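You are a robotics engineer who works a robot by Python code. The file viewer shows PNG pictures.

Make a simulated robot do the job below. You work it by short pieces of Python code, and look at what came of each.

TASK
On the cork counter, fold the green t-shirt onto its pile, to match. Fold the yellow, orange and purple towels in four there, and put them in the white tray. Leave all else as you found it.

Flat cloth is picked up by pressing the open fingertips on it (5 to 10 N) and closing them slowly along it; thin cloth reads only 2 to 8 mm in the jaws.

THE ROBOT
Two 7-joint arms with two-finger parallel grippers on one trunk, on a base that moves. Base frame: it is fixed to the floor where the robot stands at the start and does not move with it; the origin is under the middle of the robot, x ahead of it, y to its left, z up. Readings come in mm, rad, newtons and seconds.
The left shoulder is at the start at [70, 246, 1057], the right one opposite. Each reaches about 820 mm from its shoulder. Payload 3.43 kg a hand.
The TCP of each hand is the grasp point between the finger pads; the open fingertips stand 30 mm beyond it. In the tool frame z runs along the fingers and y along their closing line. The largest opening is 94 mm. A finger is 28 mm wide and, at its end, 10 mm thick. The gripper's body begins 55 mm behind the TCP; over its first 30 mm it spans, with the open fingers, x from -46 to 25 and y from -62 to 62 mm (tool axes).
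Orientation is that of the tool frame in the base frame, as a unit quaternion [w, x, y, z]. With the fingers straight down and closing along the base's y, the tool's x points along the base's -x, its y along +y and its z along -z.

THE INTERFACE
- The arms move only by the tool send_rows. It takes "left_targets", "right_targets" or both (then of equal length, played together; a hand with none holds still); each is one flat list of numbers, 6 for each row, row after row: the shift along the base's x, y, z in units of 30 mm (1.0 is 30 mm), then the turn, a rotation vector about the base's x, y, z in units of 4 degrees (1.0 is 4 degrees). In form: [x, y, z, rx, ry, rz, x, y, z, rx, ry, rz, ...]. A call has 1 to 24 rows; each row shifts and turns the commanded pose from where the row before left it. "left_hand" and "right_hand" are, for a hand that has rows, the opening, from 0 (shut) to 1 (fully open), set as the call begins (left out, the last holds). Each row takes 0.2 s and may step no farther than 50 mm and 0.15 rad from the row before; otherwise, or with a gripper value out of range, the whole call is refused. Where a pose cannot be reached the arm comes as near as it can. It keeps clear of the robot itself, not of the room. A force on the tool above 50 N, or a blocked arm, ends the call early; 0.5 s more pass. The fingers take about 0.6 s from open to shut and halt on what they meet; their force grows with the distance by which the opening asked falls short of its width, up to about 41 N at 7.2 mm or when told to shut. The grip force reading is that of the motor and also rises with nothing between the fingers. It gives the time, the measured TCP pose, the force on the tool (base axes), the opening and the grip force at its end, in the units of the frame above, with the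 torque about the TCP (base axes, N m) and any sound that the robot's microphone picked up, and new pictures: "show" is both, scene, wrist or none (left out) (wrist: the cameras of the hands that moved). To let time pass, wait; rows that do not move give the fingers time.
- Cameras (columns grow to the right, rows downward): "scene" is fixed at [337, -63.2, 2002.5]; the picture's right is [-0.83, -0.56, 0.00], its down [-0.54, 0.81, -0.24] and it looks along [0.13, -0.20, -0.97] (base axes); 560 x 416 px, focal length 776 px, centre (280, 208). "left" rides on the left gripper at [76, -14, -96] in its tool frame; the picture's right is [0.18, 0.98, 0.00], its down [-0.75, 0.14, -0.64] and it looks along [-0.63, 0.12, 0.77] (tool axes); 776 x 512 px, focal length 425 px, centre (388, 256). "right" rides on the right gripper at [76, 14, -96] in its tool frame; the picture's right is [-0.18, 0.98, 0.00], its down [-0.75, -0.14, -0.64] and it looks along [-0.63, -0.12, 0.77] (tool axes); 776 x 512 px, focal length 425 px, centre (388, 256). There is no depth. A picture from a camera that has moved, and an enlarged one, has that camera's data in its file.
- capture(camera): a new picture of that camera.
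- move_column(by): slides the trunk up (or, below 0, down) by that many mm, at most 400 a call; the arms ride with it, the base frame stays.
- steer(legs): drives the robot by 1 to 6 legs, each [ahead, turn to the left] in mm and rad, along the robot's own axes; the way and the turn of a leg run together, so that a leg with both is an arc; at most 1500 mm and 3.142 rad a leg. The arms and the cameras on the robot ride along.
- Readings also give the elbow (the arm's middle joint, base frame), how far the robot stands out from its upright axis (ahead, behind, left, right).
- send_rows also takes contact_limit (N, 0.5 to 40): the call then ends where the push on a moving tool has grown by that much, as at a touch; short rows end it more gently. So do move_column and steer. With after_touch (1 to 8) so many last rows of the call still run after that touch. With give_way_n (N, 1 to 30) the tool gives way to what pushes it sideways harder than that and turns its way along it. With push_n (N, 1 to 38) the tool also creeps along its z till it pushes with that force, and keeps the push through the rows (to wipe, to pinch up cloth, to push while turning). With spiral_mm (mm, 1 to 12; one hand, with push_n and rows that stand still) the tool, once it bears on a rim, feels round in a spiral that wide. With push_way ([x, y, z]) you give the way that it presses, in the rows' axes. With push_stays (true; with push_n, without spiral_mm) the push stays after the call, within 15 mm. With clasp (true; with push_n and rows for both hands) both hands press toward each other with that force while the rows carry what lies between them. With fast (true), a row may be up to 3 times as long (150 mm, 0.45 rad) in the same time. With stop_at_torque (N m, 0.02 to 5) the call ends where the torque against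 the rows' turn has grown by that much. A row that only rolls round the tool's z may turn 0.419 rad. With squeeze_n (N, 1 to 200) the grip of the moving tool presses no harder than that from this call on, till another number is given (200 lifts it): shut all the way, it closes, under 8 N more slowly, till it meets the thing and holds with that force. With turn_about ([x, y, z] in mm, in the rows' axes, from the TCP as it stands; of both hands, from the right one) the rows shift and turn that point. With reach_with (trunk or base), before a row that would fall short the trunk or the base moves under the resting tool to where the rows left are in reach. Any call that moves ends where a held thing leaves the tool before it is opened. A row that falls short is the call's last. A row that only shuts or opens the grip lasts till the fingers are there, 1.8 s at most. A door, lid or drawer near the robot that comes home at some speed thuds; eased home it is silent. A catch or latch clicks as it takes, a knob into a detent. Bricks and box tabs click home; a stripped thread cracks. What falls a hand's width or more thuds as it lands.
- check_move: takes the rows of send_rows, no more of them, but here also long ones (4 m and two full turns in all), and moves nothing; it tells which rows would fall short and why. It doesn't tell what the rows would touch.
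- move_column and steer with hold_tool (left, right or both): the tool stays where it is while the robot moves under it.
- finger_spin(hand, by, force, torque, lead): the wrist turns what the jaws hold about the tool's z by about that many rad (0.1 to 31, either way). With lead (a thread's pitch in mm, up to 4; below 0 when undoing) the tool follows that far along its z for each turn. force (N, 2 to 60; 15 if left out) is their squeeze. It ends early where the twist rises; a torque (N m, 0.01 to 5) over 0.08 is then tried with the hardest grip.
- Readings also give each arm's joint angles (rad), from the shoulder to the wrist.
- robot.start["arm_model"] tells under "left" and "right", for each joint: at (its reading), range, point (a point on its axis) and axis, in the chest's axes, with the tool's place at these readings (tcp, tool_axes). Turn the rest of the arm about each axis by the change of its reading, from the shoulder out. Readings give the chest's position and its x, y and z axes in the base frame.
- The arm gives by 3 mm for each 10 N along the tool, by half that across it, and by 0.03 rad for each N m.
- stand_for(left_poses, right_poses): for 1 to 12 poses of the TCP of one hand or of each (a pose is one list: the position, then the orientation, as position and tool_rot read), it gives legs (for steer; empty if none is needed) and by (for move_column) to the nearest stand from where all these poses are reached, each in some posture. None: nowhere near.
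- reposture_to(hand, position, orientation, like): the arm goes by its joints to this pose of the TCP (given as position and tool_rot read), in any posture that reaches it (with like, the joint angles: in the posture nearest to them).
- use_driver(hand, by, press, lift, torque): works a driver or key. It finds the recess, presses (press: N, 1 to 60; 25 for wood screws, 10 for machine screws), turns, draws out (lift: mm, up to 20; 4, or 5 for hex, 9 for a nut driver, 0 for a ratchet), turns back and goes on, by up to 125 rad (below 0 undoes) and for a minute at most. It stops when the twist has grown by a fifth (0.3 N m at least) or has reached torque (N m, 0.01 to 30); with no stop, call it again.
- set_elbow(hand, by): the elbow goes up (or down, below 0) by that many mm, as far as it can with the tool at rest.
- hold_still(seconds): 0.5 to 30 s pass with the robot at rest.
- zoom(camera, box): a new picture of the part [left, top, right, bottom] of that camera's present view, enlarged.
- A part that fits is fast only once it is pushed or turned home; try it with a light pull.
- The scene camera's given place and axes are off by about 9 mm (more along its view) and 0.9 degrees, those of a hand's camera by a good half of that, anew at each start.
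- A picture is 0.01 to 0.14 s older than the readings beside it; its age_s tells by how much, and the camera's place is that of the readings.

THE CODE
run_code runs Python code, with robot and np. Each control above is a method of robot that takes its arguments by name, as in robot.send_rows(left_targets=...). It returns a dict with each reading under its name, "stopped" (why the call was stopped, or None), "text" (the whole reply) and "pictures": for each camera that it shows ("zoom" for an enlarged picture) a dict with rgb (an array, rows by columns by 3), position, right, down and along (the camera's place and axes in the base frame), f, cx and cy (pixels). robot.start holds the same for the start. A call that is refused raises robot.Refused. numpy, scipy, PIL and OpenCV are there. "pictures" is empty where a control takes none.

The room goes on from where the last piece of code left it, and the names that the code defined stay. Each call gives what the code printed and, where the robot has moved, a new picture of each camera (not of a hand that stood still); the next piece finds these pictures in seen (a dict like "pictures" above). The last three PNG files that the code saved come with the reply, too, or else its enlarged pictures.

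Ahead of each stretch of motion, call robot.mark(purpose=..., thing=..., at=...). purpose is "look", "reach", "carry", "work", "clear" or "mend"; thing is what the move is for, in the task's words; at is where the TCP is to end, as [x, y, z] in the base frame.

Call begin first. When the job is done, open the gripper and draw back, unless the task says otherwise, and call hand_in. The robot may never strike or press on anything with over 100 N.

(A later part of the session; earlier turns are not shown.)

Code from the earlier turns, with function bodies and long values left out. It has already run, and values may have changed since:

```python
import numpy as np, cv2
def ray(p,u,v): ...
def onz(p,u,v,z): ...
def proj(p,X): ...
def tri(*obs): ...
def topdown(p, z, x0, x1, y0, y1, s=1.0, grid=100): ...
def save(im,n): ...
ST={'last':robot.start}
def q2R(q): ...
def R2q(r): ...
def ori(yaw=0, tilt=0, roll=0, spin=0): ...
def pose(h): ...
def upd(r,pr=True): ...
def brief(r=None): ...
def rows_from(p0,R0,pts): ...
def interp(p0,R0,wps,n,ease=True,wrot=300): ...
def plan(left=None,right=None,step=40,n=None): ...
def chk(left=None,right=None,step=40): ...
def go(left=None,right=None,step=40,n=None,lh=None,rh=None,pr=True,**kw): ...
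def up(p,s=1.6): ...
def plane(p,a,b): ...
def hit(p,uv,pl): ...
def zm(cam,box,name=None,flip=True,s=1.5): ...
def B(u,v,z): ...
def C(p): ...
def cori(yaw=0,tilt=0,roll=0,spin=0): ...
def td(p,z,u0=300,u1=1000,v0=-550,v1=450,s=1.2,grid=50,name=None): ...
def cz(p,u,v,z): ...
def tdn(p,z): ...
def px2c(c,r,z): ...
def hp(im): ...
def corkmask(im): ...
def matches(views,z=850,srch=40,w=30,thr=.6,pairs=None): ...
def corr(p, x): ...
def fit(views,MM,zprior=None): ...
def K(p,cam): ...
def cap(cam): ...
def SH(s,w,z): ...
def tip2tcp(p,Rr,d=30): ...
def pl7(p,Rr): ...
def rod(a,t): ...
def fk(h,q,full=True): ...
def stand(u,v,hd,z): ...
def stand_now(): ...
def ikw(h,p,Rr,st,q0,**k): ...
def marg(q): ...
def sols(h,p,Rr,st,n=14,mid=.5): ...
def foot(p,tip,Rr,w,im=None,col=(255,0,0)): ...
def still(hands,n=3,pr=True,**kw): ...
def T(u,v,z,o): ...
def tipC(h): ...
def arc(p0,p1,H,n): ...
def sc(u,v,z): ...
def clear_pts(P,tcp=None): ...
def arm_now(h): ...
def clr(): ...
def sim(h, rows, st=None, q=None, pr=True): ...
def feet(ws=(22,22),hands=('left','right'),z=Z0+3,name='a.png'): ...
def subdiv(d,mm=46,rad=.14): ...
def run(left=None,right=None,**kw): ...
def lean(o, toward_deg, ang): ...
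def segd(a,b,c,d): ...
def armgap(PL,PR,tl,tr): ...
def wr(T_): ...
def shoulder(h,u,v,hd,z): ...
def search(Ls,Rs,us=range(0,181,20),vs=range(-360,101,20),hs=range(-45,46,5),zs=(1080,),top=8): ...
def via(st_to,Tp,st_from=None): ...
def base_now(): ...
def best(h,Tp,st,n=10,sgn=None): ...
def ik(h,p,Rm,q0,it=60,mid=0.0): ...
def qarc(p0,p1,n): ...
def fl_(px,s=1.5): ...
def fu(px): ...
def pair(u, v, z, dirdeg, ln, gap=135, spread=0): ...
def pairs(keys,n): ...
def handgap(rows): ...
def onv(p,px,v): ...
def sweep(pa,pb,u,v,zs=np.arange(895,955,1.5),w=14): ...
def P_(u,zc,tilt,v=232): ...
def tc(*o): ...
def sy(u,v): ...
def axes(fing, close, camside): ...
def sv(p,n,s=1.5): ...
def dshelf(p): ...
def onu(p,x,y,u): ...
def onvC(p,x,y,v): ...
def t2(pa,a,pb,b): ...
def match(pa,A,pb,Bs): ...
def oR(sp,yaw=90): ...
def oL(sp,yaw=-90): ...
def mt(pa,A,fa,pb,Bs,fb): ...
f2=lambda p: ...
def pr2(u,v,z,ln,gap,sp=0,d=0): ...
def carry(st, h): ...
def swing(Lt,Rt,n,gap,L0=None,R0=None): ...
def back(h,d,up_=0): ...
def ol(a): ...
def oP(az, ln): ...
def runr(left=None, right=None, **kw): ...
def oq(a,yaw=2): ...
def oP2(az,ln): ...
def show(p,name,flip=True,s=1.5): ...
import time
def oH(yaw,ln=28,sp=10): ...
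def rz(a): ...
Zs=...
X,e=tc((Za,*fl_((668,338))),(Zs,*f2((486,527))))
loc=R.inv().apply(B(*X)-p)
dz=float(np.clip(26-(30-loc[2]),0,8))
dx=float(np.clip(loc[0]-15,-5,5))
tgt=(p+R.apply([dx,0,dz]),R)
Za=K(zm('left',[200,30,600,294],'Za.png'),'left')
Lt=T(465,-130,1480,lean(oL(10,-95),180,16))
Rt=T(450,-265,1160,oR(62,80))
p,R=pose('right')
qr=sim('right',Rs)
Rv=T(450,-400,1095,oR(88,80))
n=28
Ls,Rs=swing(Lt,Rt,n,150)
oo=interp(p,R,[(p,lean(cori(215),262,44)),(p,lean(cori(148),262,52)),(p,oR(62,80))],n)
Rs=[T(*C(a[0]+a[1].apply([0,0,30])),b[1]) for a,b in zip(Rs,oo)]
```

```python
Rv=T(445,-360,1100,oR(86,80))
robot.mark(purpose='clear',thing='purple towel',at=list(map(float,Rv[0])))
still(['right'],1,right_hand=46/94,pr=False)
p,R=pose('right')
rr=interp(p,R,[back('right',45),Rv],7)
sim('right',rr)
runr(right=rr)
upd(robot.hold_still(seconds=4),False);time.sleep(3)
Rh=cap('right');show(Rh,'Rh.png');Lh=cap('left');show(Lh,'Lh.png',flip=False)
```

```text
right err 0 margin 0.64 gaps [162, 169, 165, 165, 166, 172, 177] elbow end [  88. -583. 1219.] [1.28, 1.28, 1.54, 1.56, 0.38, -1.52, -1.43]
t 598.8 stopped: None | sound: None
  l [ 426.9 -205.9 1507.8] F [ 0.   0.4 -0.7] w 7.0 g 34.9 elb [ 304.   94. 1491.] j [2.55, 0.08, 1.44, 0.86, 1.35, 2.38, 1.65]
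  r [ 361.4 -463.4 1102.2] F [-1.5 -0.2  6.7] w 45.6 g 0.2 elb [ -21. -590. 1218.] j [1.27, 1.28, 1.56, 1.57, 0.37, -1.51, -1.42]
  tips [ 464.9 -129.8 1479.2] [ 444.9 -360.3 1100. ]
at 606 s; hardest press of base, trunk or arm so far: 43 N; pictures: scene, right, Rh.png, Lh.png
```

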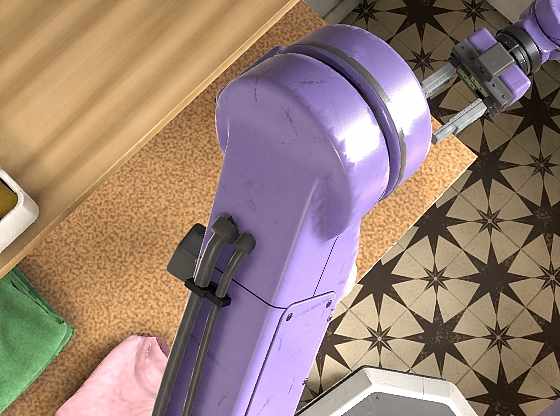

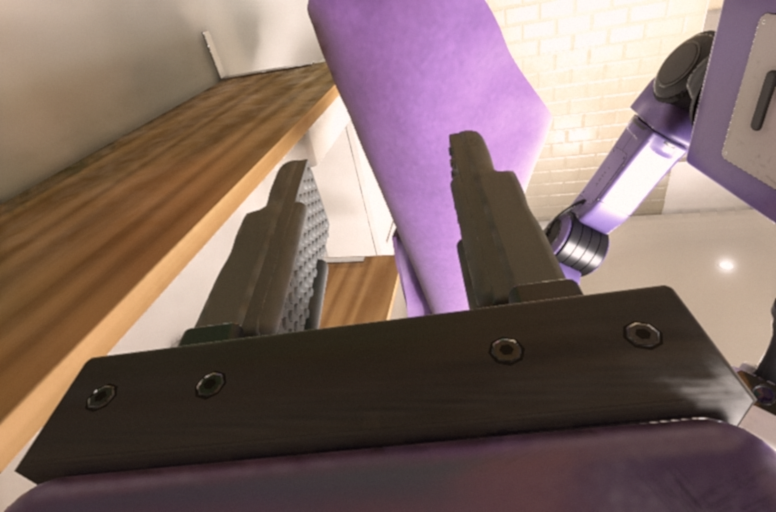

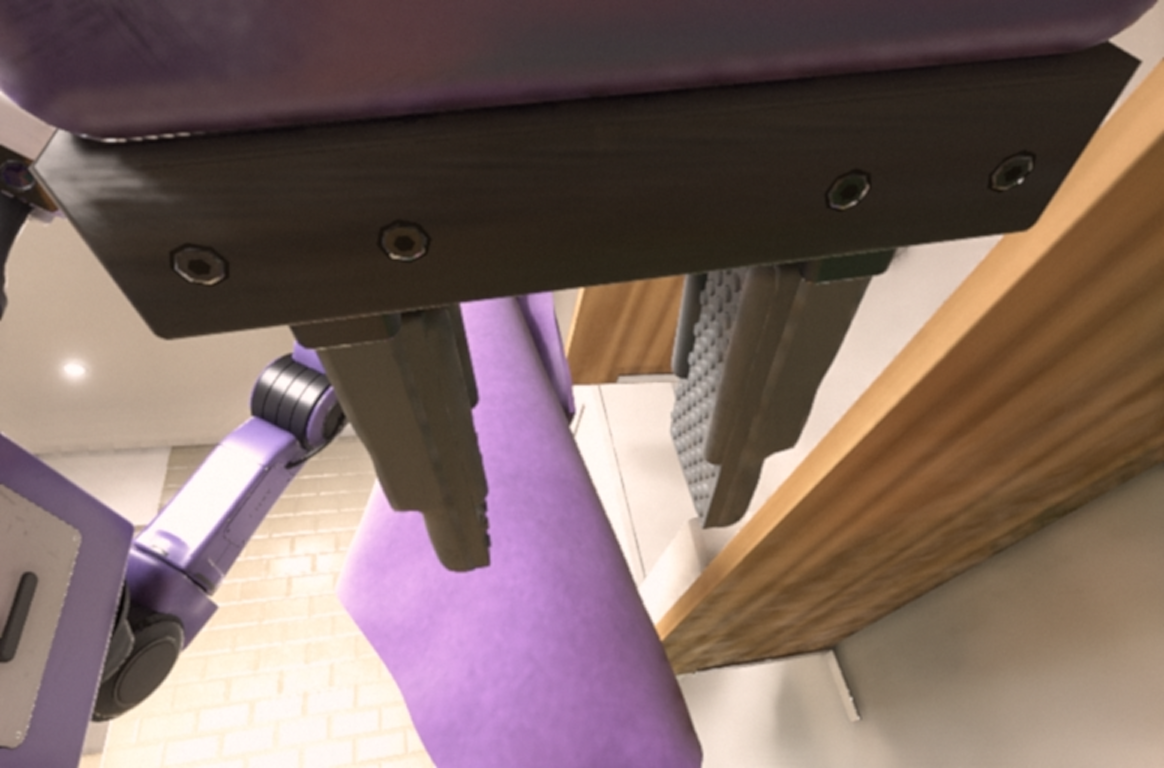

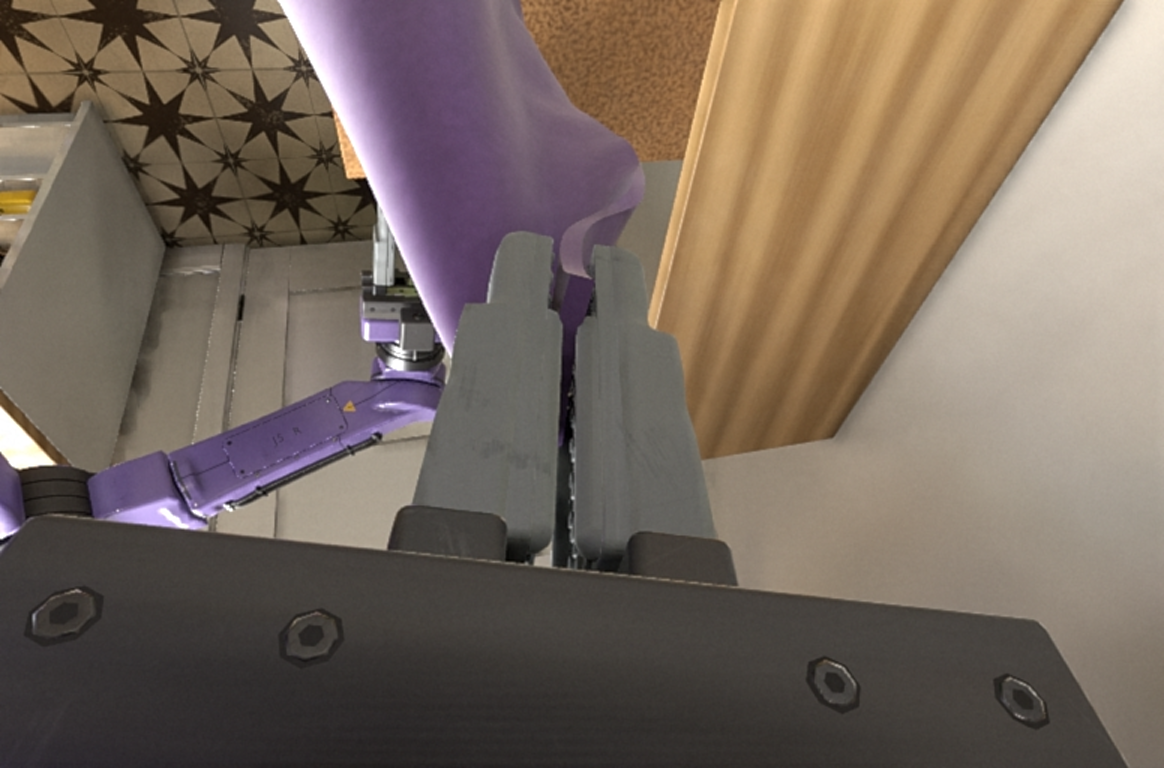

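```python
Za=K(zm('right',[420,0,660,200],'Za.png'),'right')
for px in [(338,595),(380,655),(436,766),(700,760),(572,410),(378,480)]:
    print(px,[onvC(Rh,*fl_(px),v).round() for v in (-200,-160,-120)])
Zs=K(zm('scene',[290,210,420,330],'Zs.png',flip=False,s=2),'scene')
```

```text
(338, 595) [array([ 370., -200., 1139.]), array([ 365., -160., 1154.]), array([ 360., -120., 1168.])]
(380, 655) [array([ 388., -200., 1112.]), array([ 385., -160., 1122.]), array([ 382., -120., 1133.])]
(436, 766) [array([ 409., -200., 1068.]), array([ 409., -160., 1072.]), array([ 409., -120., 1076.])]
(700, 760) [array([ 515., -200., 1052.]), array([ 530., -160., 1055.]), array([ 545., -120., 1057.])]
(572, 410) [array([ 491., -200., 1230.]), array([ 503., -160., 1257.]), array([ 514., -120., 1284.])]
(378, 480) [array([ 387., -200., 1195.]), array([ 384., -160., 1216.]), array([ 381., -120., 1238.])]
at 606 s; hardest press of base, trunk or arm so far: 43 N; pictures: Za.png, Zs.png
```

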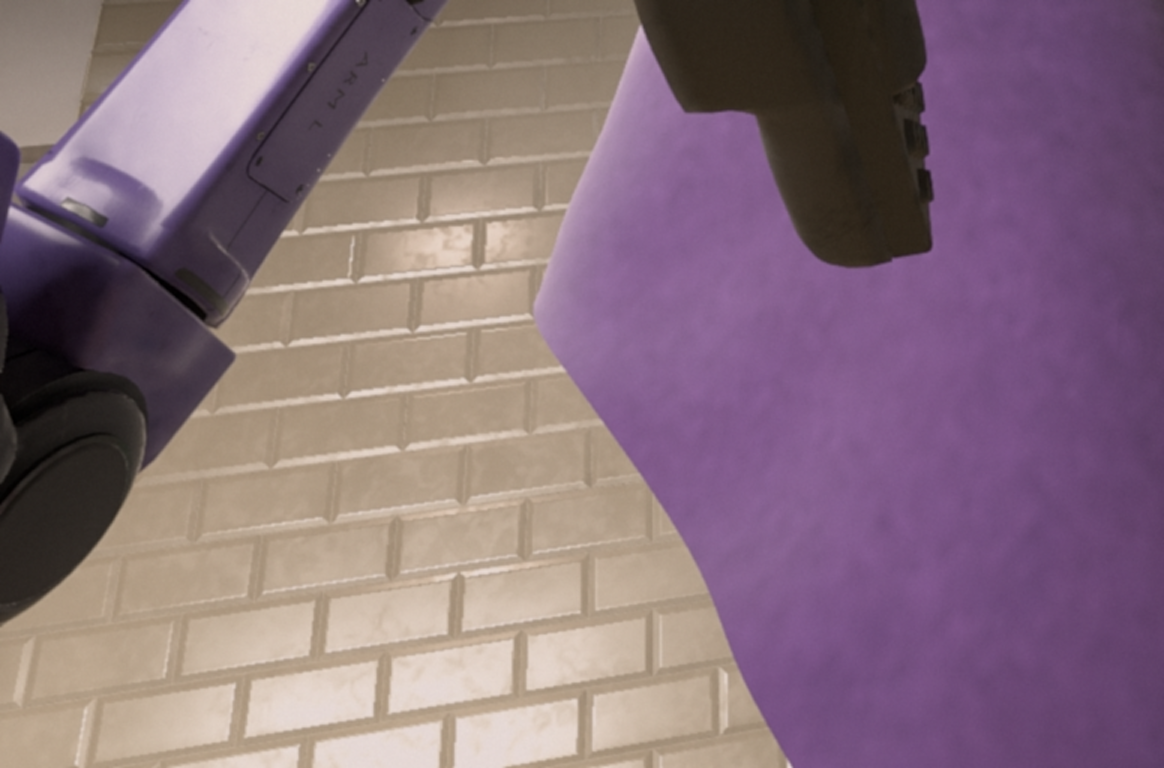

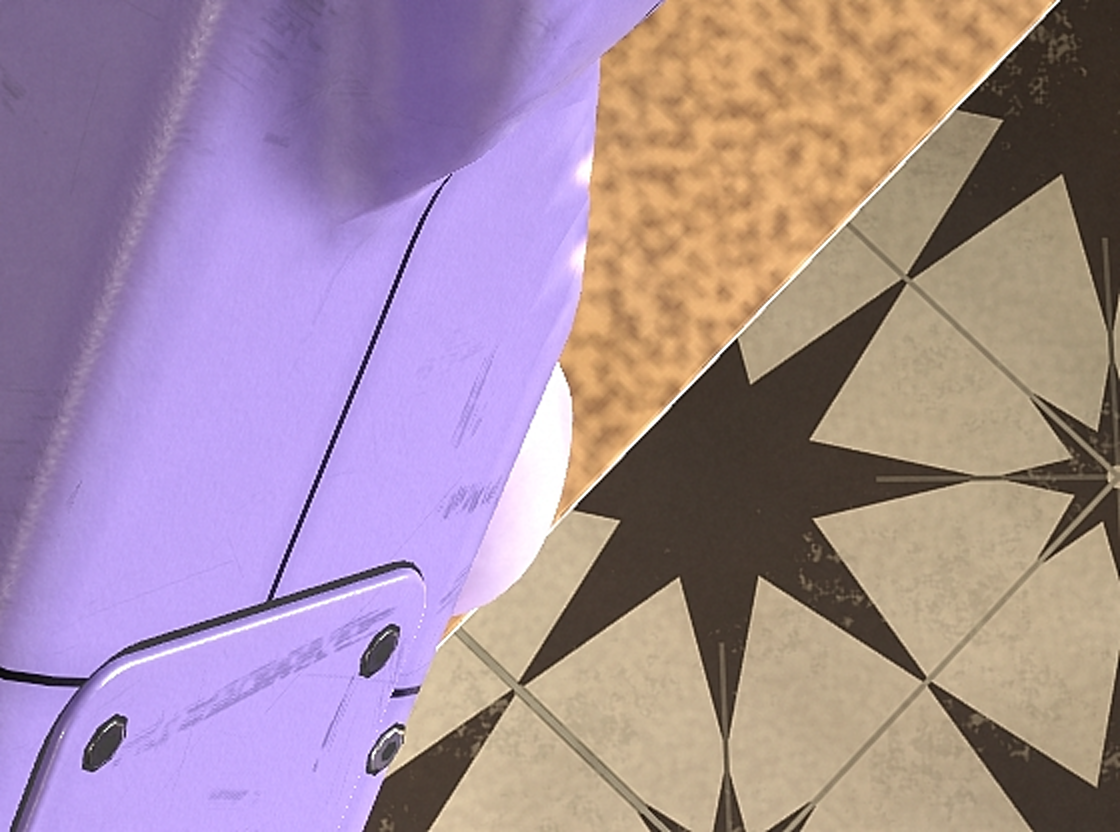

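```python
def oHL(yaw,ln=18,sp=10): return lean(lean(cori(yaw),90,sp),180,ln)
p,R=pose('left');pr_0=pose('right')
wl=[T(462,-130,1480,oHL(-45,18)),T(460,-130,1482,oHL(5,20))]
lr=interp(p,R,wl,18);Rv=T(440,-370,1058,oR(78,82));rr=interp(*pr_0,[Rv],18)
sim('left',lr);sim('right',rr);print(handgap(rr))
if runr(left=lr,right=rr,check=True):
    robot.mark(purpose='work',thing='purple towel',at=list(map(float,wl[-1][0])))
    runr(left=lr,right=rr);clr()
    upd(robot.hold_still(seconds=3),False);time.sleep(3)
    Rh=cap('right');show(Rh,'Rh.png');Lh=cap('left');show(Lh,'Lh.png',flip=False)
```

```text
left err 46 margin 0.0 gaps [157, 159, 160, 161, 163, 164, 165, 167, 168, 169, 170, 170, 171, 172, 173, 174, 173, 172] elbow end [ 331.  137. 1447.] [2.26, 0.06, 2.06, 0.98, 0.28, 2.86, 3.0]
right err 0 margin 0.95 gaps [176, 177, 177, 177, 178, 178, 178, 179, 179, 179, 180, 180, 181, 181, 181, 182, 182, 182] elbow end [  93. -582. 1215.] [1.28, 1.26, 1.52, 1.51, 0.24, -1.53, -1.41]
hand: shelf gap 143, lowest z 982
18 left hand would fall short: row 17, 18 (row 17: joint 6, 7 at its end (1 is at the shoulder); short by 2.0 mm and 0.052 rad; another posture of the arm reaches the last pose; with reach_with the robot looks for a place from which the rows are in reach)
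at 606 s; hardest press of base, trunk or arm so far: 43 N; pictures: scene
```

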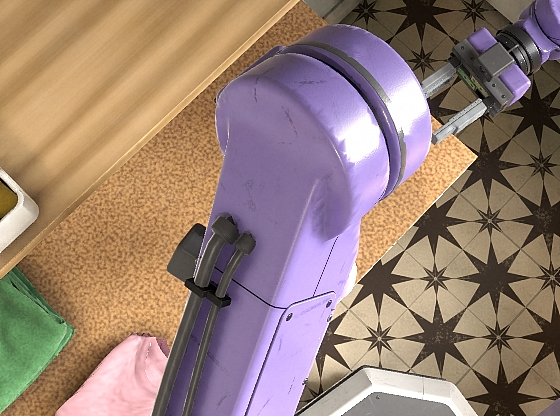

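```python
for tip,yaw,ln,sp in [((480,-70,1480),0,26,8),((490,-50,1480),5,28,5),((490,-50,1480),5,30,15),((480,-30,1480),10,30,5)]:
    wl=[T(*((tipC('left')+np.array(tip))/2),oHL((yaw-95)/2,(ln+16)/2,(sp+10)/2)),T(*tip,oHL(yaw,ln,sp))]
    lr=interp(p,R,wl,16);print(tip,yaw);sim('left',lr);runr(left=lr,check=True)
for az in (50,65,80):
    g=T(430,-90,1075,oR(88,az));sim('right',interp(*pr_0,[g],8))
```

```text
(480, -70, 1480) 0
left err 6 margin 0.0 gaps [157, 159, 160, 161, 162, 164, 165, 166, 167, 168, 168, 169, 170, 171, 171, 171] elbow end [ 343.  196. 1440.] [2.24, 0.27, 2.02, 1.21, 0.32, 2.86, 3.0]
16 every row is in reach
(490, -50, 1480) 5
left err 23 margin 0.0 gaps [157, 158, 160, 161, 162, 163, 163, 164, 165, 165, 166, 166, 167, 167, 167, 166] elbow end [ 340.  208. 1442.] [2.27, 0.31, 1.97, 1.24, 0.28, 2.86, 3.0]
16 left hand would fall short: row 16 (row 16: joint 6, 7 at its end (1 is at the shoulder); short by 2.0 mm and 0.052 rad; another posture of the arm reaches the last pose; with reach_with the robot looks for a place from which the rows are in reach)
(490, -50, 1480) 5
left err 32 margin 0.0 gaps [157, 158, 159, 160, 161, 163, 164, 166, 166, 166, 167, 168, 169, 169, 170, 169] elbow end [ 368.  216. 1402.] [2.07, 0.34, 2.26, 1.38, 0.13, 2.86, 3.0]
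16 left hand would fall short: row 16 (row 16: joint 6, 7 at its end (1 is at the shoulder); short by 3.0 mm and 0.052 rad; another posture of the arm reaches the last pose; with reach_with the robot looks for a place from which the rows are in reach)
(480, -30, 1480) 10
left err 63 margin 0.0 gaps [158, 160, 162, 164, 166, 168, 170, 172, 173, 175, 177, 178, 180, 181, 180, 179] elbow end [ 339.  230. 1439.] [2.27, 0.39, 1.99, 1.35, 0.24, 2.86, 3.0]
16 left hand would fall short: row 15, 16 (row 15: joint 6, 7 at its end (1 is at the shoulder); short by 6.0 mm and 0.105 rad; another posture of the arm reaches the last pose; with reach_with the robot looks for a place from which the rows are in reach)
right err 0 margin 0.21 gaps [184, 199, 213, 227, 241, 254, 267, 274] elbow end [  76. -518. 1063.] [0.33, 0.87, 2.21, 2.31, 0.28, 0.2, -2.75]
right err 0 margin 0.36 gaps [181, 190, 199, 208, 217, 226, 235, 240] elbow end [ 137. -551. 1148.] [0.95, 1.0, 1.69, 2.16, 0.25, -0.21, -2.23]
right err 0 margin 0.55 gaps [178, 181, 185, 189, 192, 196, 200, 202] elbow end [ 171. -543. 1171.] [1.16, 0.93, 1.53, 1.96, 0.13, -0.61, -1.83]
at 606 s; hardest press of base, trunk or arm so far: 43 N; pictures: scene
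```

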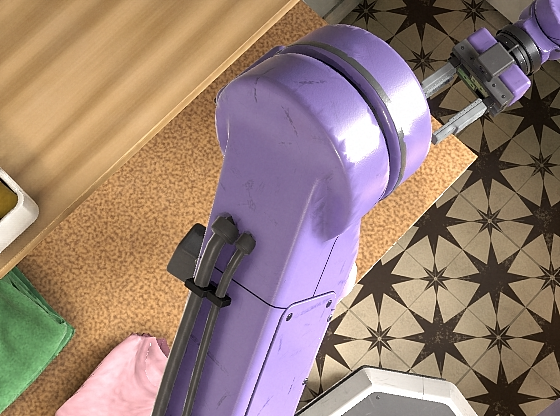

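```python
tip,yaw,ln,sp=(480,-95,1480),-7,24,8
wl=[T(*((tipC('left')+np.array(tip))/2),oHL((yaw-95)/2,(ln+16)/2,(sp+10)/2)),T(*tip,oHL(yaw,ln,sp))]
lr=interp(p,R,wl,16);Rv=T(435,-345,1058,oR(78,78));rr=interp(*pr_0,[Rv],16)
if runr(left=lr,right=rr,check=True):
    robot.mark(purpose='work',thing='purple towel',at=list(map(float,wl[-1][0])))
    runr(left=lr,right=rr);clr()
    upd(robot.hold_still(seconds=3),False);time.sleep(3)
    Rh=cap('right');show(Rh,'Rh.png');Lh=cap('left');show(Lh,'Lh.png',flip=False)
```

```text
16 every row is in reach
t 609.2 stopped: None | sound: None
  l [ 443.9 -174.2 1508.5] F [-0.3  0.8 -1.1] w 6.8 g 32.9 elb [ 357.  113. 1455.] j [2.31, 0.2, 1.92, 1.09, 0.56, 2.7, 3.03]
  r [ 353.7 -445.6 1064.6] F [-1.2 -0.6  6.2] w 45.6 g 0.0 elb [ -32. -590. 1220.] j [1.27, 1.32, 1.5, 1.67, 0.19, -1.33, -1.49]
  tips [ 480.3  -94.5 1481.3] [ 435.1 -344.9 1058.6]
   left elbow [ 330.  176. 1455.] wrist [ 391.  -64. 1681.] shelf gap [300. 187. 167.]
   right elbow [  76. -586. 1220.] wrist [ 390. -556. 1103.] shelf gap [501. 203. 198.]
at 613 s; hardest press of base, trunk or arm so far: 43 N; pictures: scene, right, left, Rh.png, Lh.png
```

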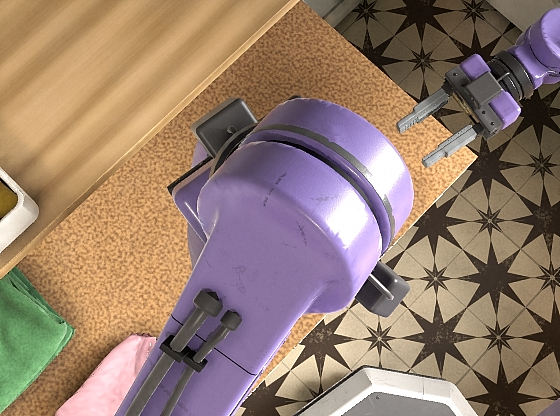

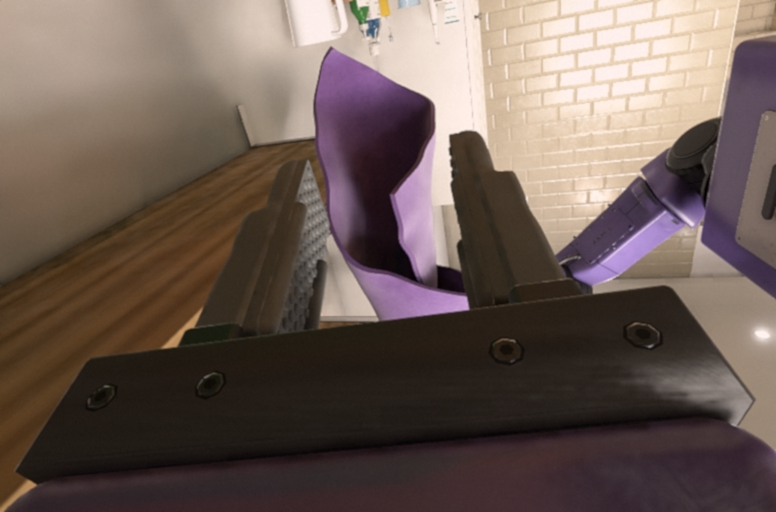

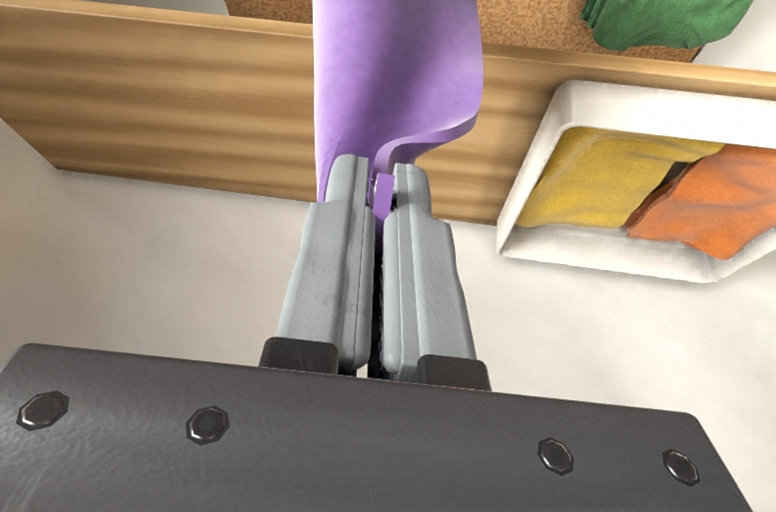

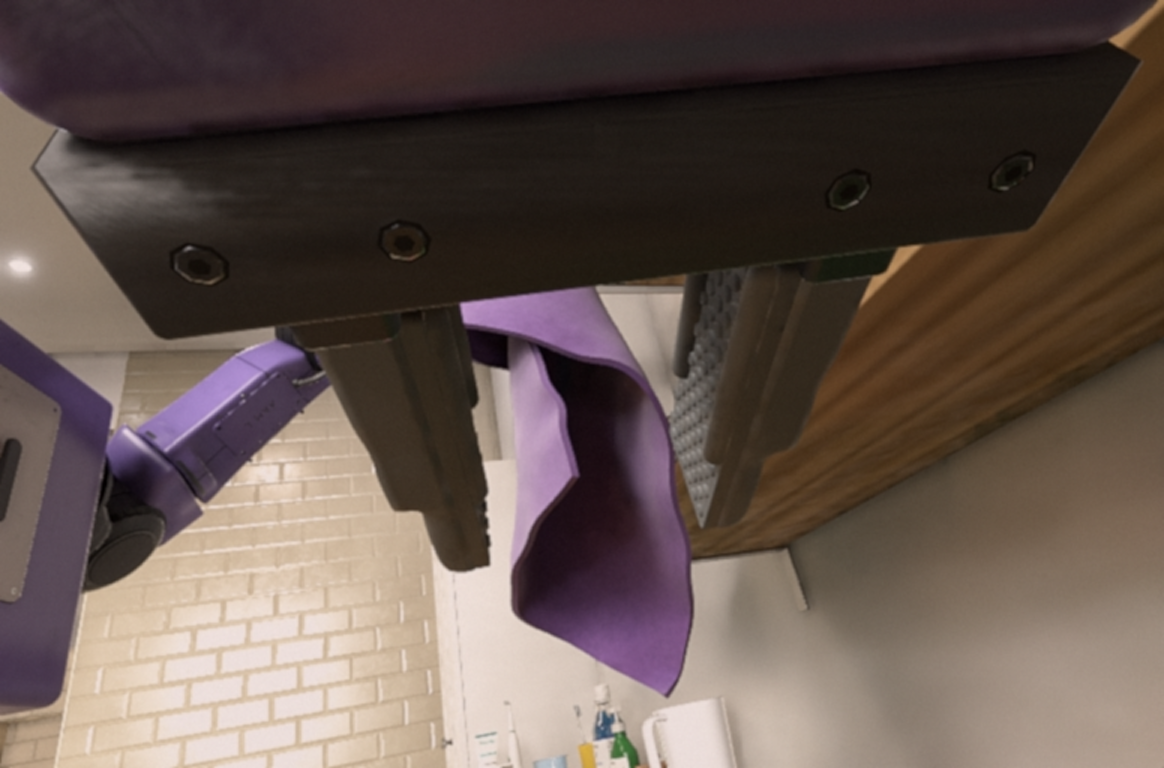

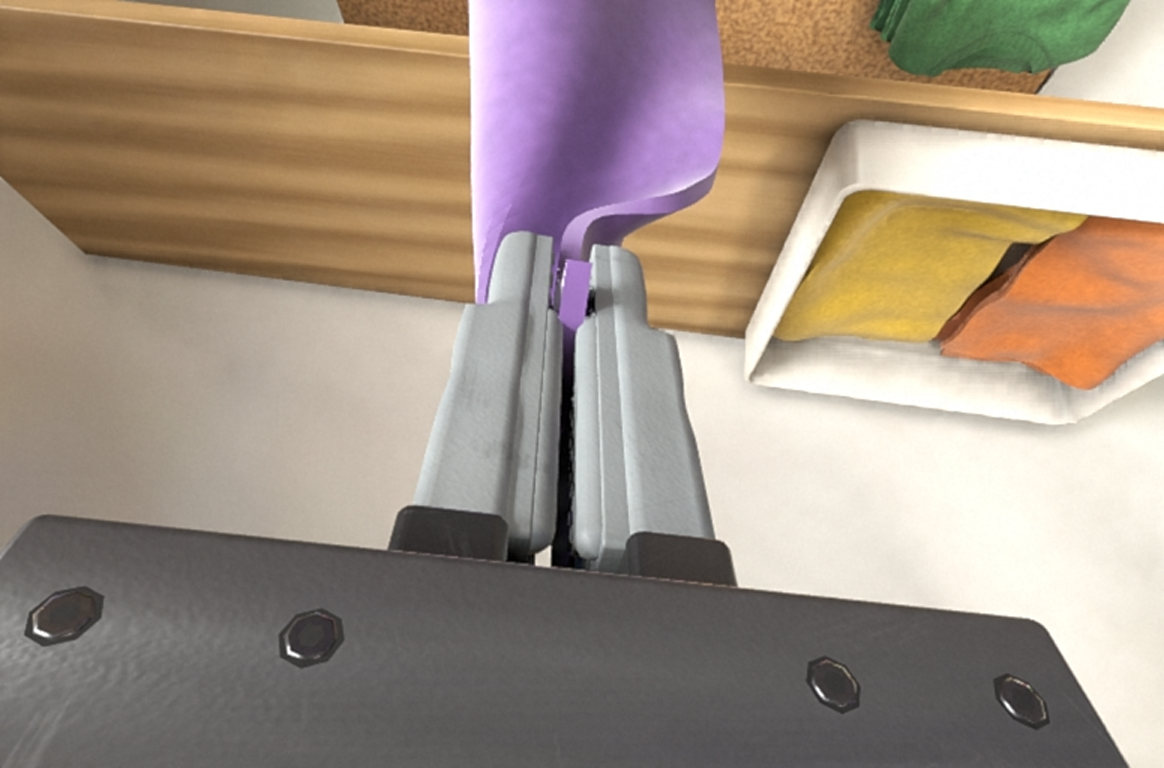

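```python
Za=K(zm('right',[280,40,600,300],'Za.png'),'right')
tl=tipC('left')
for px in [(577,476),(515,600),(668,695),(565,405),(540,350)]:
    print(px,[(onvC(Rh,*fl_(px),v).round().tolist(),int(np.linalg.norm(onvC(Rh,*fl_(px),v)-tl))) for v in (-180,-150,-120,-90,-60)])
print(C(Rh['position']))
```

```text
(577, 476) [([484.0, -180.0, 1124.0], 367), ([493.0, -150.0, 1135.0], 351), ([503.0, -120.0, 1146.0], 337), ([512.0, -90.0, 1157.0], 325), ([521.0, -60.0, 1168.0], 317)]
(515, 600) [([444.0, -180.0, 1066.0], 425), ([449.0, -150.0, 1072.0], 414), ([454.0, -120.0, 1077.0], 406), ([460.0, -90.0, 1082.0], 399), ([465.0, -60.0, 1088.0], 395)]
(668, 695) [([508.0, -180.0, 1016.0], 474), ([519.0, -150.0, 1016.0], 470), ([531.0, -120.0, 1016.0], 468), ([542.0, -90.0, 1017.0], 468), ([554.0, -60.0, 1017.0], 471)]
(565, 405) [([485.0, -180.0, 1166.0], 327), ([494.0, -150.0, 1181.0], 305), ([503.0, -120.0, 1196.0], 287), ([513.0, -90.0, 1212.0], 271), ([522.0, -60.0, 1227.0], 260)]
(540, 350) [([476.0, -180.0, 1202.0], 292), ([484.0, -150.0, 1221.0], 266), ([493.0, -120.0, 1240.0], 243), ([501.0, -90.0, 1259.0], 223), ([510.0, -60.0, 1277.0], 209)]
[ 391.2 -482.6 1011.4]
at 613 s; hardest press of base, trunk or arm so far: 43 N; pictures: Za.png
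```

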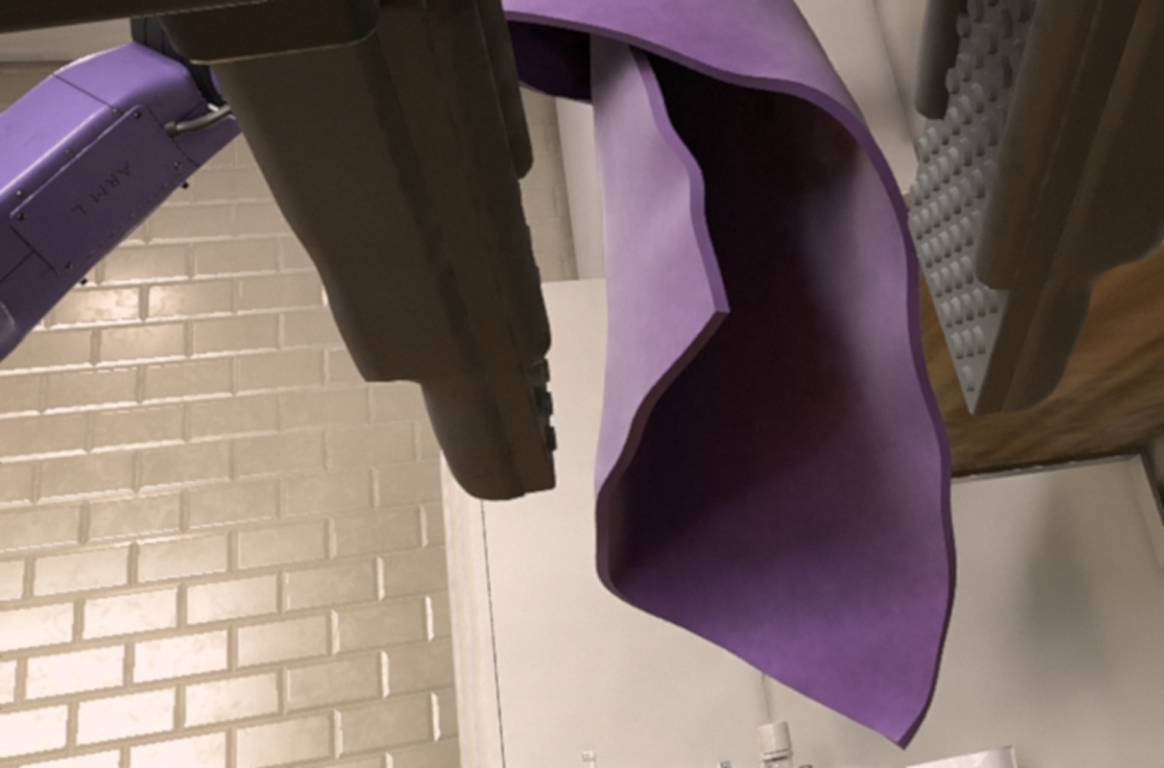

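```python
Za0=Za
p,R=pose('right');pre=T(478,-292,1132,oR(74,95))
rr=interp(p,R,[pre],7);sim('right',rr);print(handgap(rr))
if runr(right=rr,check=True):
    robot.mark(purpose='reach',thing='purple towel',at=list(map(float,T(475,-180,1115,oR(72,98))[0])))
    runr(right=rr,rh=40/94)
    Za=K(zm('right',[200,0,600,264],'Za.png'),'right')
```

```text
right err 0 margin 0.86 gaps [187, 169, 150, 130, 111, 93, 83] elbow end [ 167. -557. 1233.] [1.47, 1.0, 1.54, 1.43, 0.2, -1.65, -1.14]
hand: shelf gap 81, lowest z 989
7 every row is in reach
t 615.3 stopped: None | sound: None
  l [ 444.  -174.2 1508.5] F [-0.2  0.7 -0.9] w 6.8 g 33.4 elb [ 355.  113. 1455.] j [2.32, 0.2, 1.91, 1.09, 0.56, 2.7, 3.02]
  r [ 414.1 -402.2 1140.1] F [-1.6  0.   5.1] w 39.6 g 0.0 elb [  62. -578. 1230.] j [1.45, 1.0, 1.57, 1.44, 0.17, -1.65, -1.13]
  tips [ 480.3  -94.4 1481.3] [ 478.1 -291.3 1131.6]
at 615 s; hardest press of base, trunk or arm so far: 43 N; pictures: scene, right, Za.png
```

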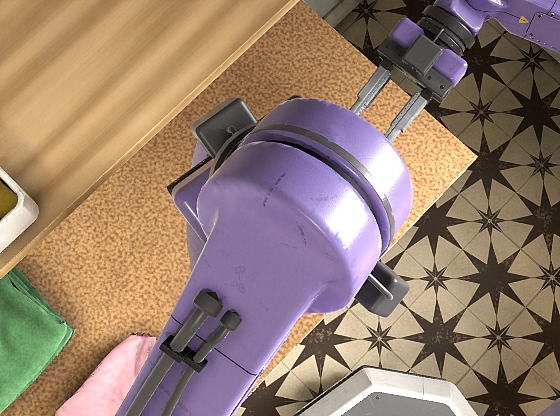

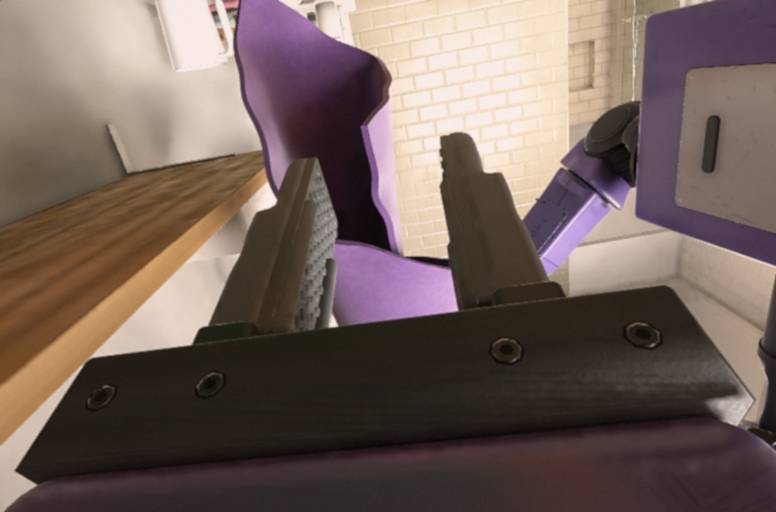

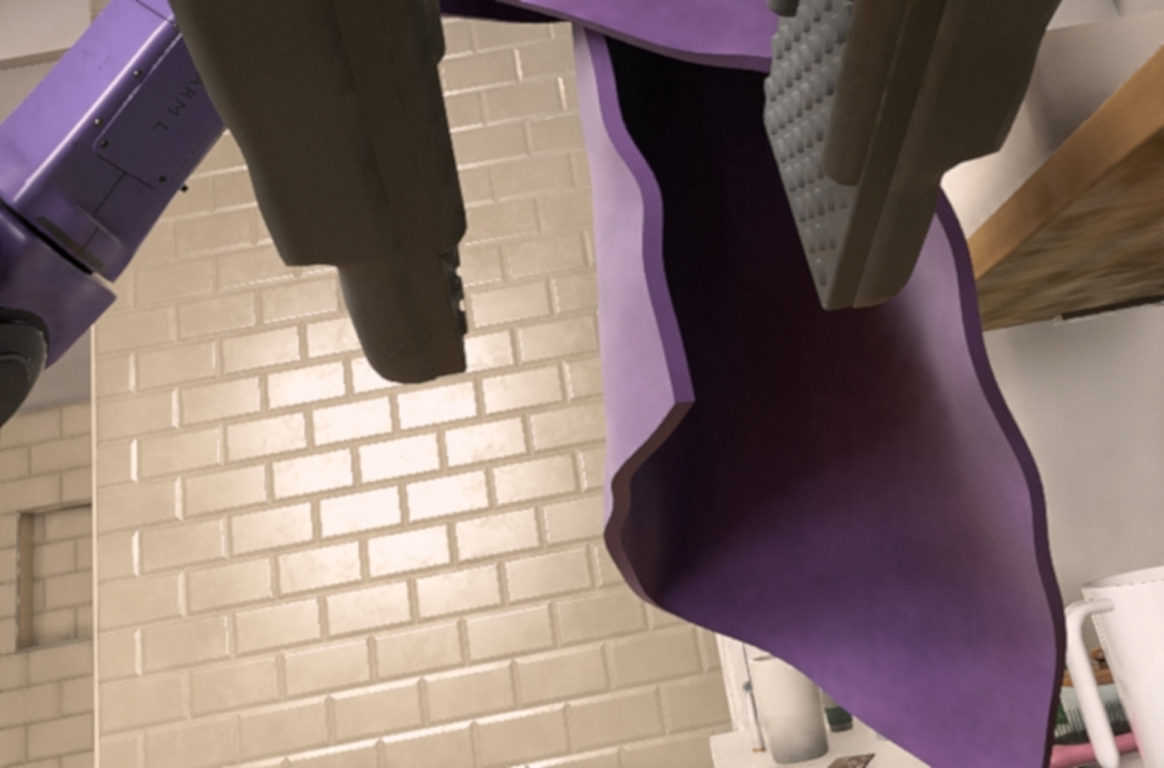

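```python
print('corner',t2(Za0,(722,312),Za,(685,402)))
print('short',mt(Za0,[(690,347),(655,392),(632,440),(603,495),(603,570)],fl_,Za,[(685,402),(655,440),(622,478),(620,510),(610,540),(635,585),(665,608)],fl_))
print('long',mt(Za0,[(710,265),(698,215),(693,165),(665,115),(640,55)],fl_,Za,[(685,402),(668,330),(653,260),(654,205),(640,165),(612,115),(597,40)],fl_))
print('other hem',mt(Za0,[(700,68),(790,85),(860,130),(915,270),(945,460)],fl_,Za,[(570,15),(700,55),(770,62)],fl_))
```

```text
corner (array([ 484. , -180.1, 1122.6]), array([1.4, 1.4]))
short [([470.0, -191.0, 1110.0], 0.9), ([469.0, -153.0, 1112.0], 0.8), ([484.0, -39.0, 1130.0], 0.0), ([463.0, -80.0, 1103.0], 0.0), ([467.0, -45.0, 1086.0], 0.1)]
long [([484.0, -172.0, 1140.0], 0.0), ([485.0, -167.0, 1158.0], 0.1), ([486.0, -170.0, 1173.0], 0.1), ([481.0, -165.0, 1193.0], 0.1), ([479.0, -165.0, 1211.0], 3.4)]
other hem [([492.0, -175.0, 1203.0], 0.1), ([513.0, -188.0, 1188.0], 0.1), ([518.0, -209.0, 1171.0], 9.9), ([508.0, -250.0, 1134.0], 28.8), ([464.0, -381.0, 1075.0], 44.2)]
at 615 s; hardest press of base, trunk or arm so far: 43 N; pictures: none, as the robot has not moved
```

```python
o=oR(69,102);f=C(o.apply([0,0,1]))
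tipR=np.array([478,-151,1126.])
gR=T(*tipR,o);pR=T(*(tipR-f*65),o)
p,R=pose('right')
rr=interp(p,R,[pR,gR],8)
sim('right',rr);print(handgap(rr))
if runr(right=rr,check=True):
    runr(right=rr,rh=34/94)
    Zb=K(zm('right',[200,0,600,264],'Zb.png'),'right')
```

```text
right err 0 margin 0.99 gaps [79, 69, 60, 52, 50, 53, 56, 59] elbow end [ 228. -514. 1232.] [1.49, 0.75, 1.55, 1.52, -0.02, -1.4, -1.11]
hand: shelf gap 51, lowest z 1069
8 every row is in reach
t 618.1 stopped: None | sound: None
  l [ 443.7 -174.2 1508.6] F [-0.4  0.7 -1.1] w 6.8 g 33.6 elb [ 356.  113. 1455.] j [2.32, 0.2, 1.91, 1.09, 0.56, 2.7, 3.03]
  r [ 443.5 -263.5 1136.6] F [-1.1  0.1  5.7] w 33.6 g 0.1 elb [ 131. -546. 1232.] j [1.49, 0.74, 1.55, 1.51, -0.02, -1.41, -1.11]
  tips [ 480.   -94.4 1481.4] [ 478.1 -150.9 1125.9]
at 618 s; hardest press of base, trunk or arm so far: 43 N; pictures: scene, right, Zb.png
```

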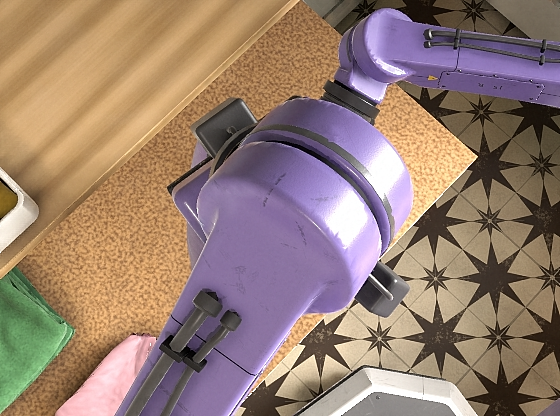

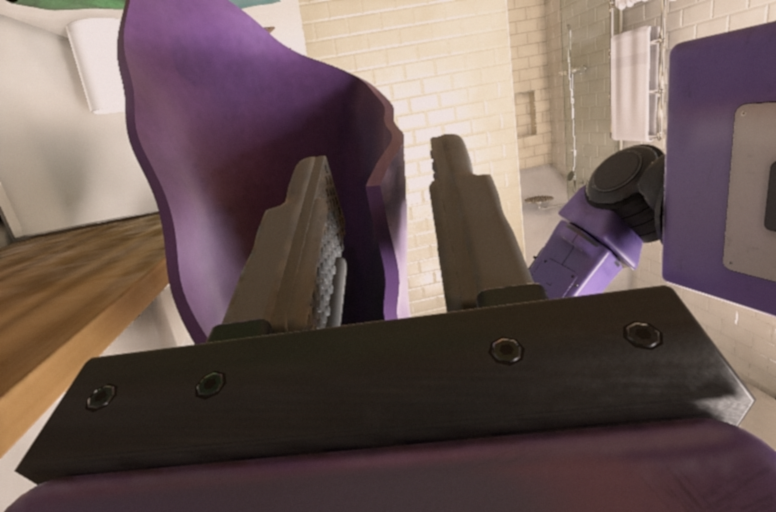

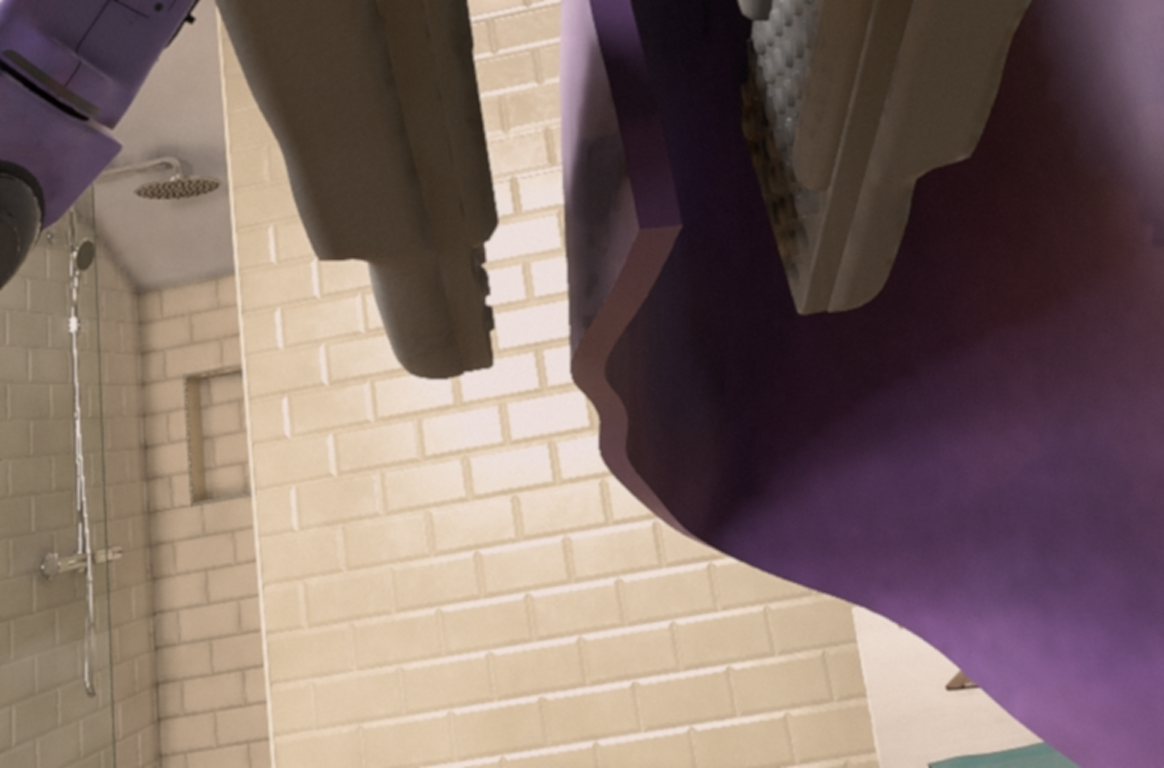

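```python
X,e=tc((Za0,*fl_((722,312))),(Za,*fl_((685,402))),(Zb,*fl_((660,227))));p,R=pose('right')
loc=R.inv().apply(B(*X)-p);print(X,e,'in tool',loc)
print(t2(Za,(685,402),Zb,(660,227)))
dz=float(np.clip(24-(30-loc[2]),-4,6));dx=float(np.clip(loc[0]-15,-5,5));print(dz,dx)
tgt=(p+R.apply([dx,0,dz]),R)
runr(right=[tgt,tgt,tgt,tgt],rh=0,squeeze_n=32)
Zb=K(zm('right',[200,0,600,264],'Zb.png'),'right')
```

```text
[ 484.5 -178.9 1122.4] [2.0, 0.9, 1.1] in tool [13.5 -0.3  4.4]
(array([ 485.1, -178. , 1121.7]), array([0.1, 0.1]))
-1.6044011512243834 -1.4787263680796947
t 619.4 stopped: None | sound: None
  l [ 443.6 -174.3 1508.6] F [-0.4  0.6 -1.2] w 6.8 g 33.1 elb [ 356.  113. 1455.] j [2.32, 0.2, 1.91, 1.09, 0.56, 2.7, 3.03]
  r [ 443.2 -264.8 1138.9] F [-1.1  0.2  5.1] w 6.5 g 34.3 elb [ 131. -547. 1233.] j [1.49, 0.74, 1.55, 1.52, -0.01, -1.41, -1.1]
  tips [ 480.   -94.5 1481.4] [ 478.1 -152.2 1128.2]
at 620 s; hardest press of base, trunk or arm so far: 43 N; pictures: scene, right, Zb.png
```

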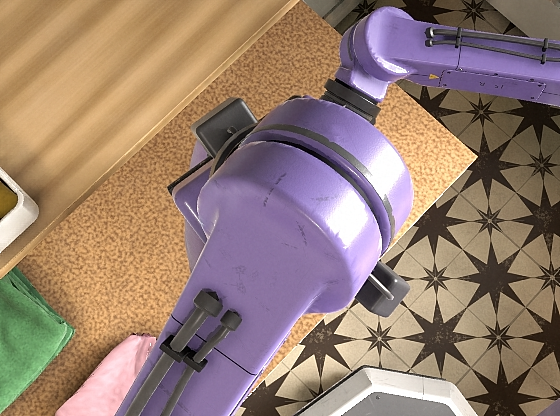

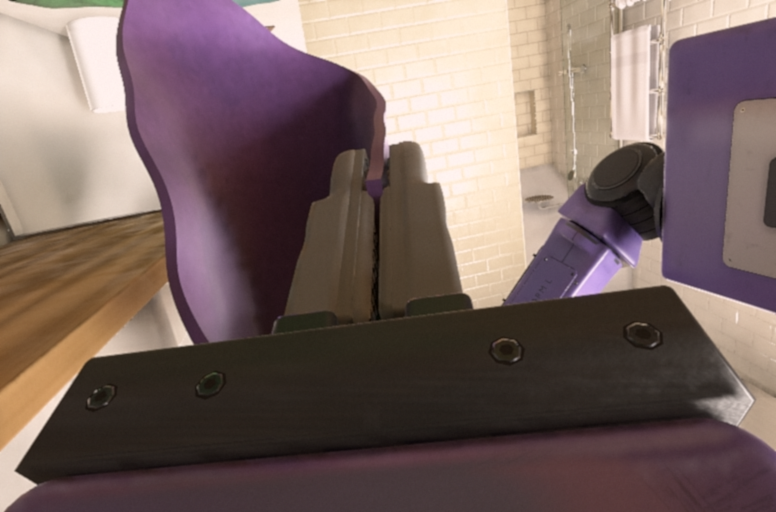

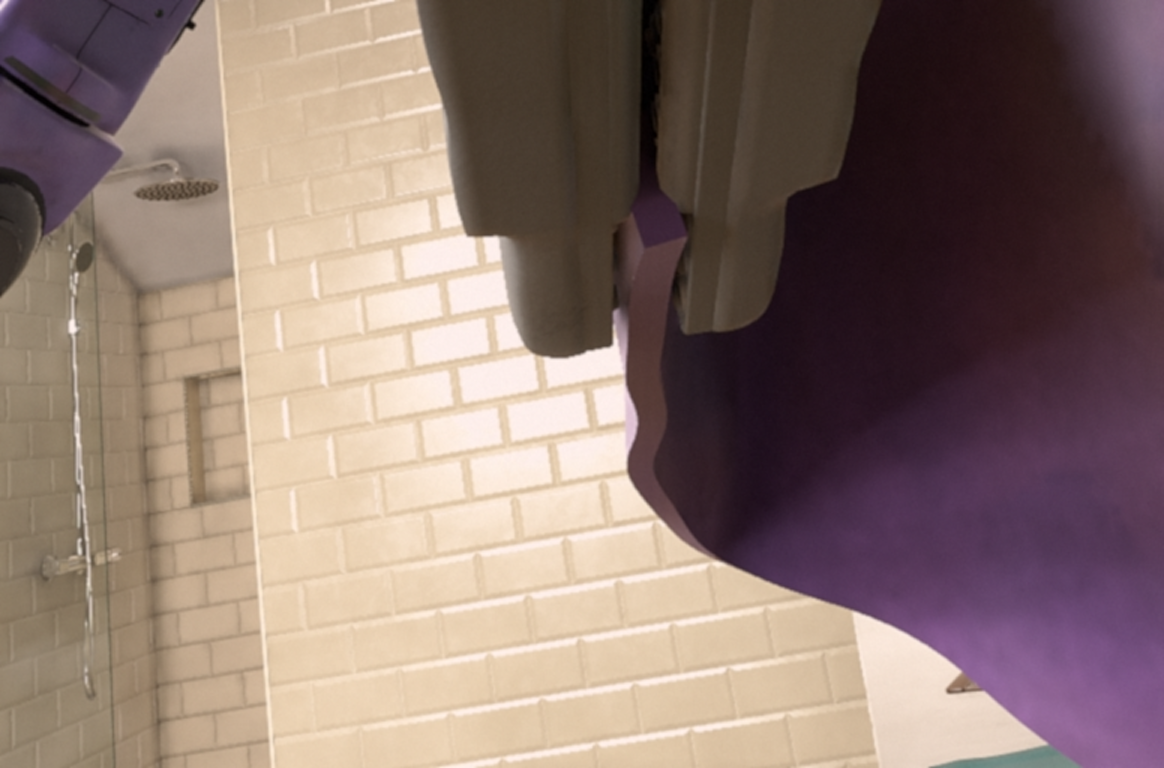

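```python
p,R=pose('left')
def oHL2(yaw,ln,az=150): return lean(cori(yaw),az,ln)
wl=[T(475,-100,1483,oHL2(-80,28,160)),T(470,-105,1487,oHL2(-150,36,152)),T(465,-110,1490,oHL2(-220,42,145))]
lr=interp(p,R,wl,30);ql=sim('left',lr);print(handgap(lr))
for yaw in (-260,-300): sim('left',interp(*wl[-1],[T(465,-110,1490,oHL2(yaw,42,145))],8),q=ql)
Rv=T(465,-300,1075,oR(78,88))
rr=interp(*pose('right'),[back('right',70),Rv],8);sim('right',rr);print(handgap(rr))
runr(left=lr,check=True)
```

```text
left err 0 margin 0.08 gaps [167, 168, 170, 171, 172, 173, 175, 176, 177, 178, 180, 182, 185, 187, 190, 191, 193, 195, 196, 196, 198, 200, 202, 203, 204, 205, 206, 207, 207, 207] elbow end [ 317.  247. 1458.] [2.4, 0.44, 1.8, 1.46, 1.15, 1.99, 0.01]
hand: shelf gap 128, lowest z 1508
left err 0 margin 0.53 gaps [207, 207, 207, 207, 207, 207, 207, 207] elbow end [ 310.  250. 1464.] [2.44, 0.45, 1.75, 1.46, 1.21, 1.95, -0.67]
left err 0 margin 0.49 gaps [207, 207, 207, 207, 207, 207, 207, 207] elbow end [ 304.  252. 1469.] [2.47, 0.45, 1.7, 1.46, 1.27, 1.91, -1.36]
right err 0 margin 0.99 gaps [55, 51, 47, 61, 78, 97, 119, 133] elbow end [ 137. -567. 1207.] [1.29, 1.09, 1.58, 1.52, 0.17, -1.48, -1.34]
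hand: shelf gap 47, lowest z 999
30 every row is in reach
at 622 s; hardest press of base, trunk or arm so far: 43 N; pictures: scene
```

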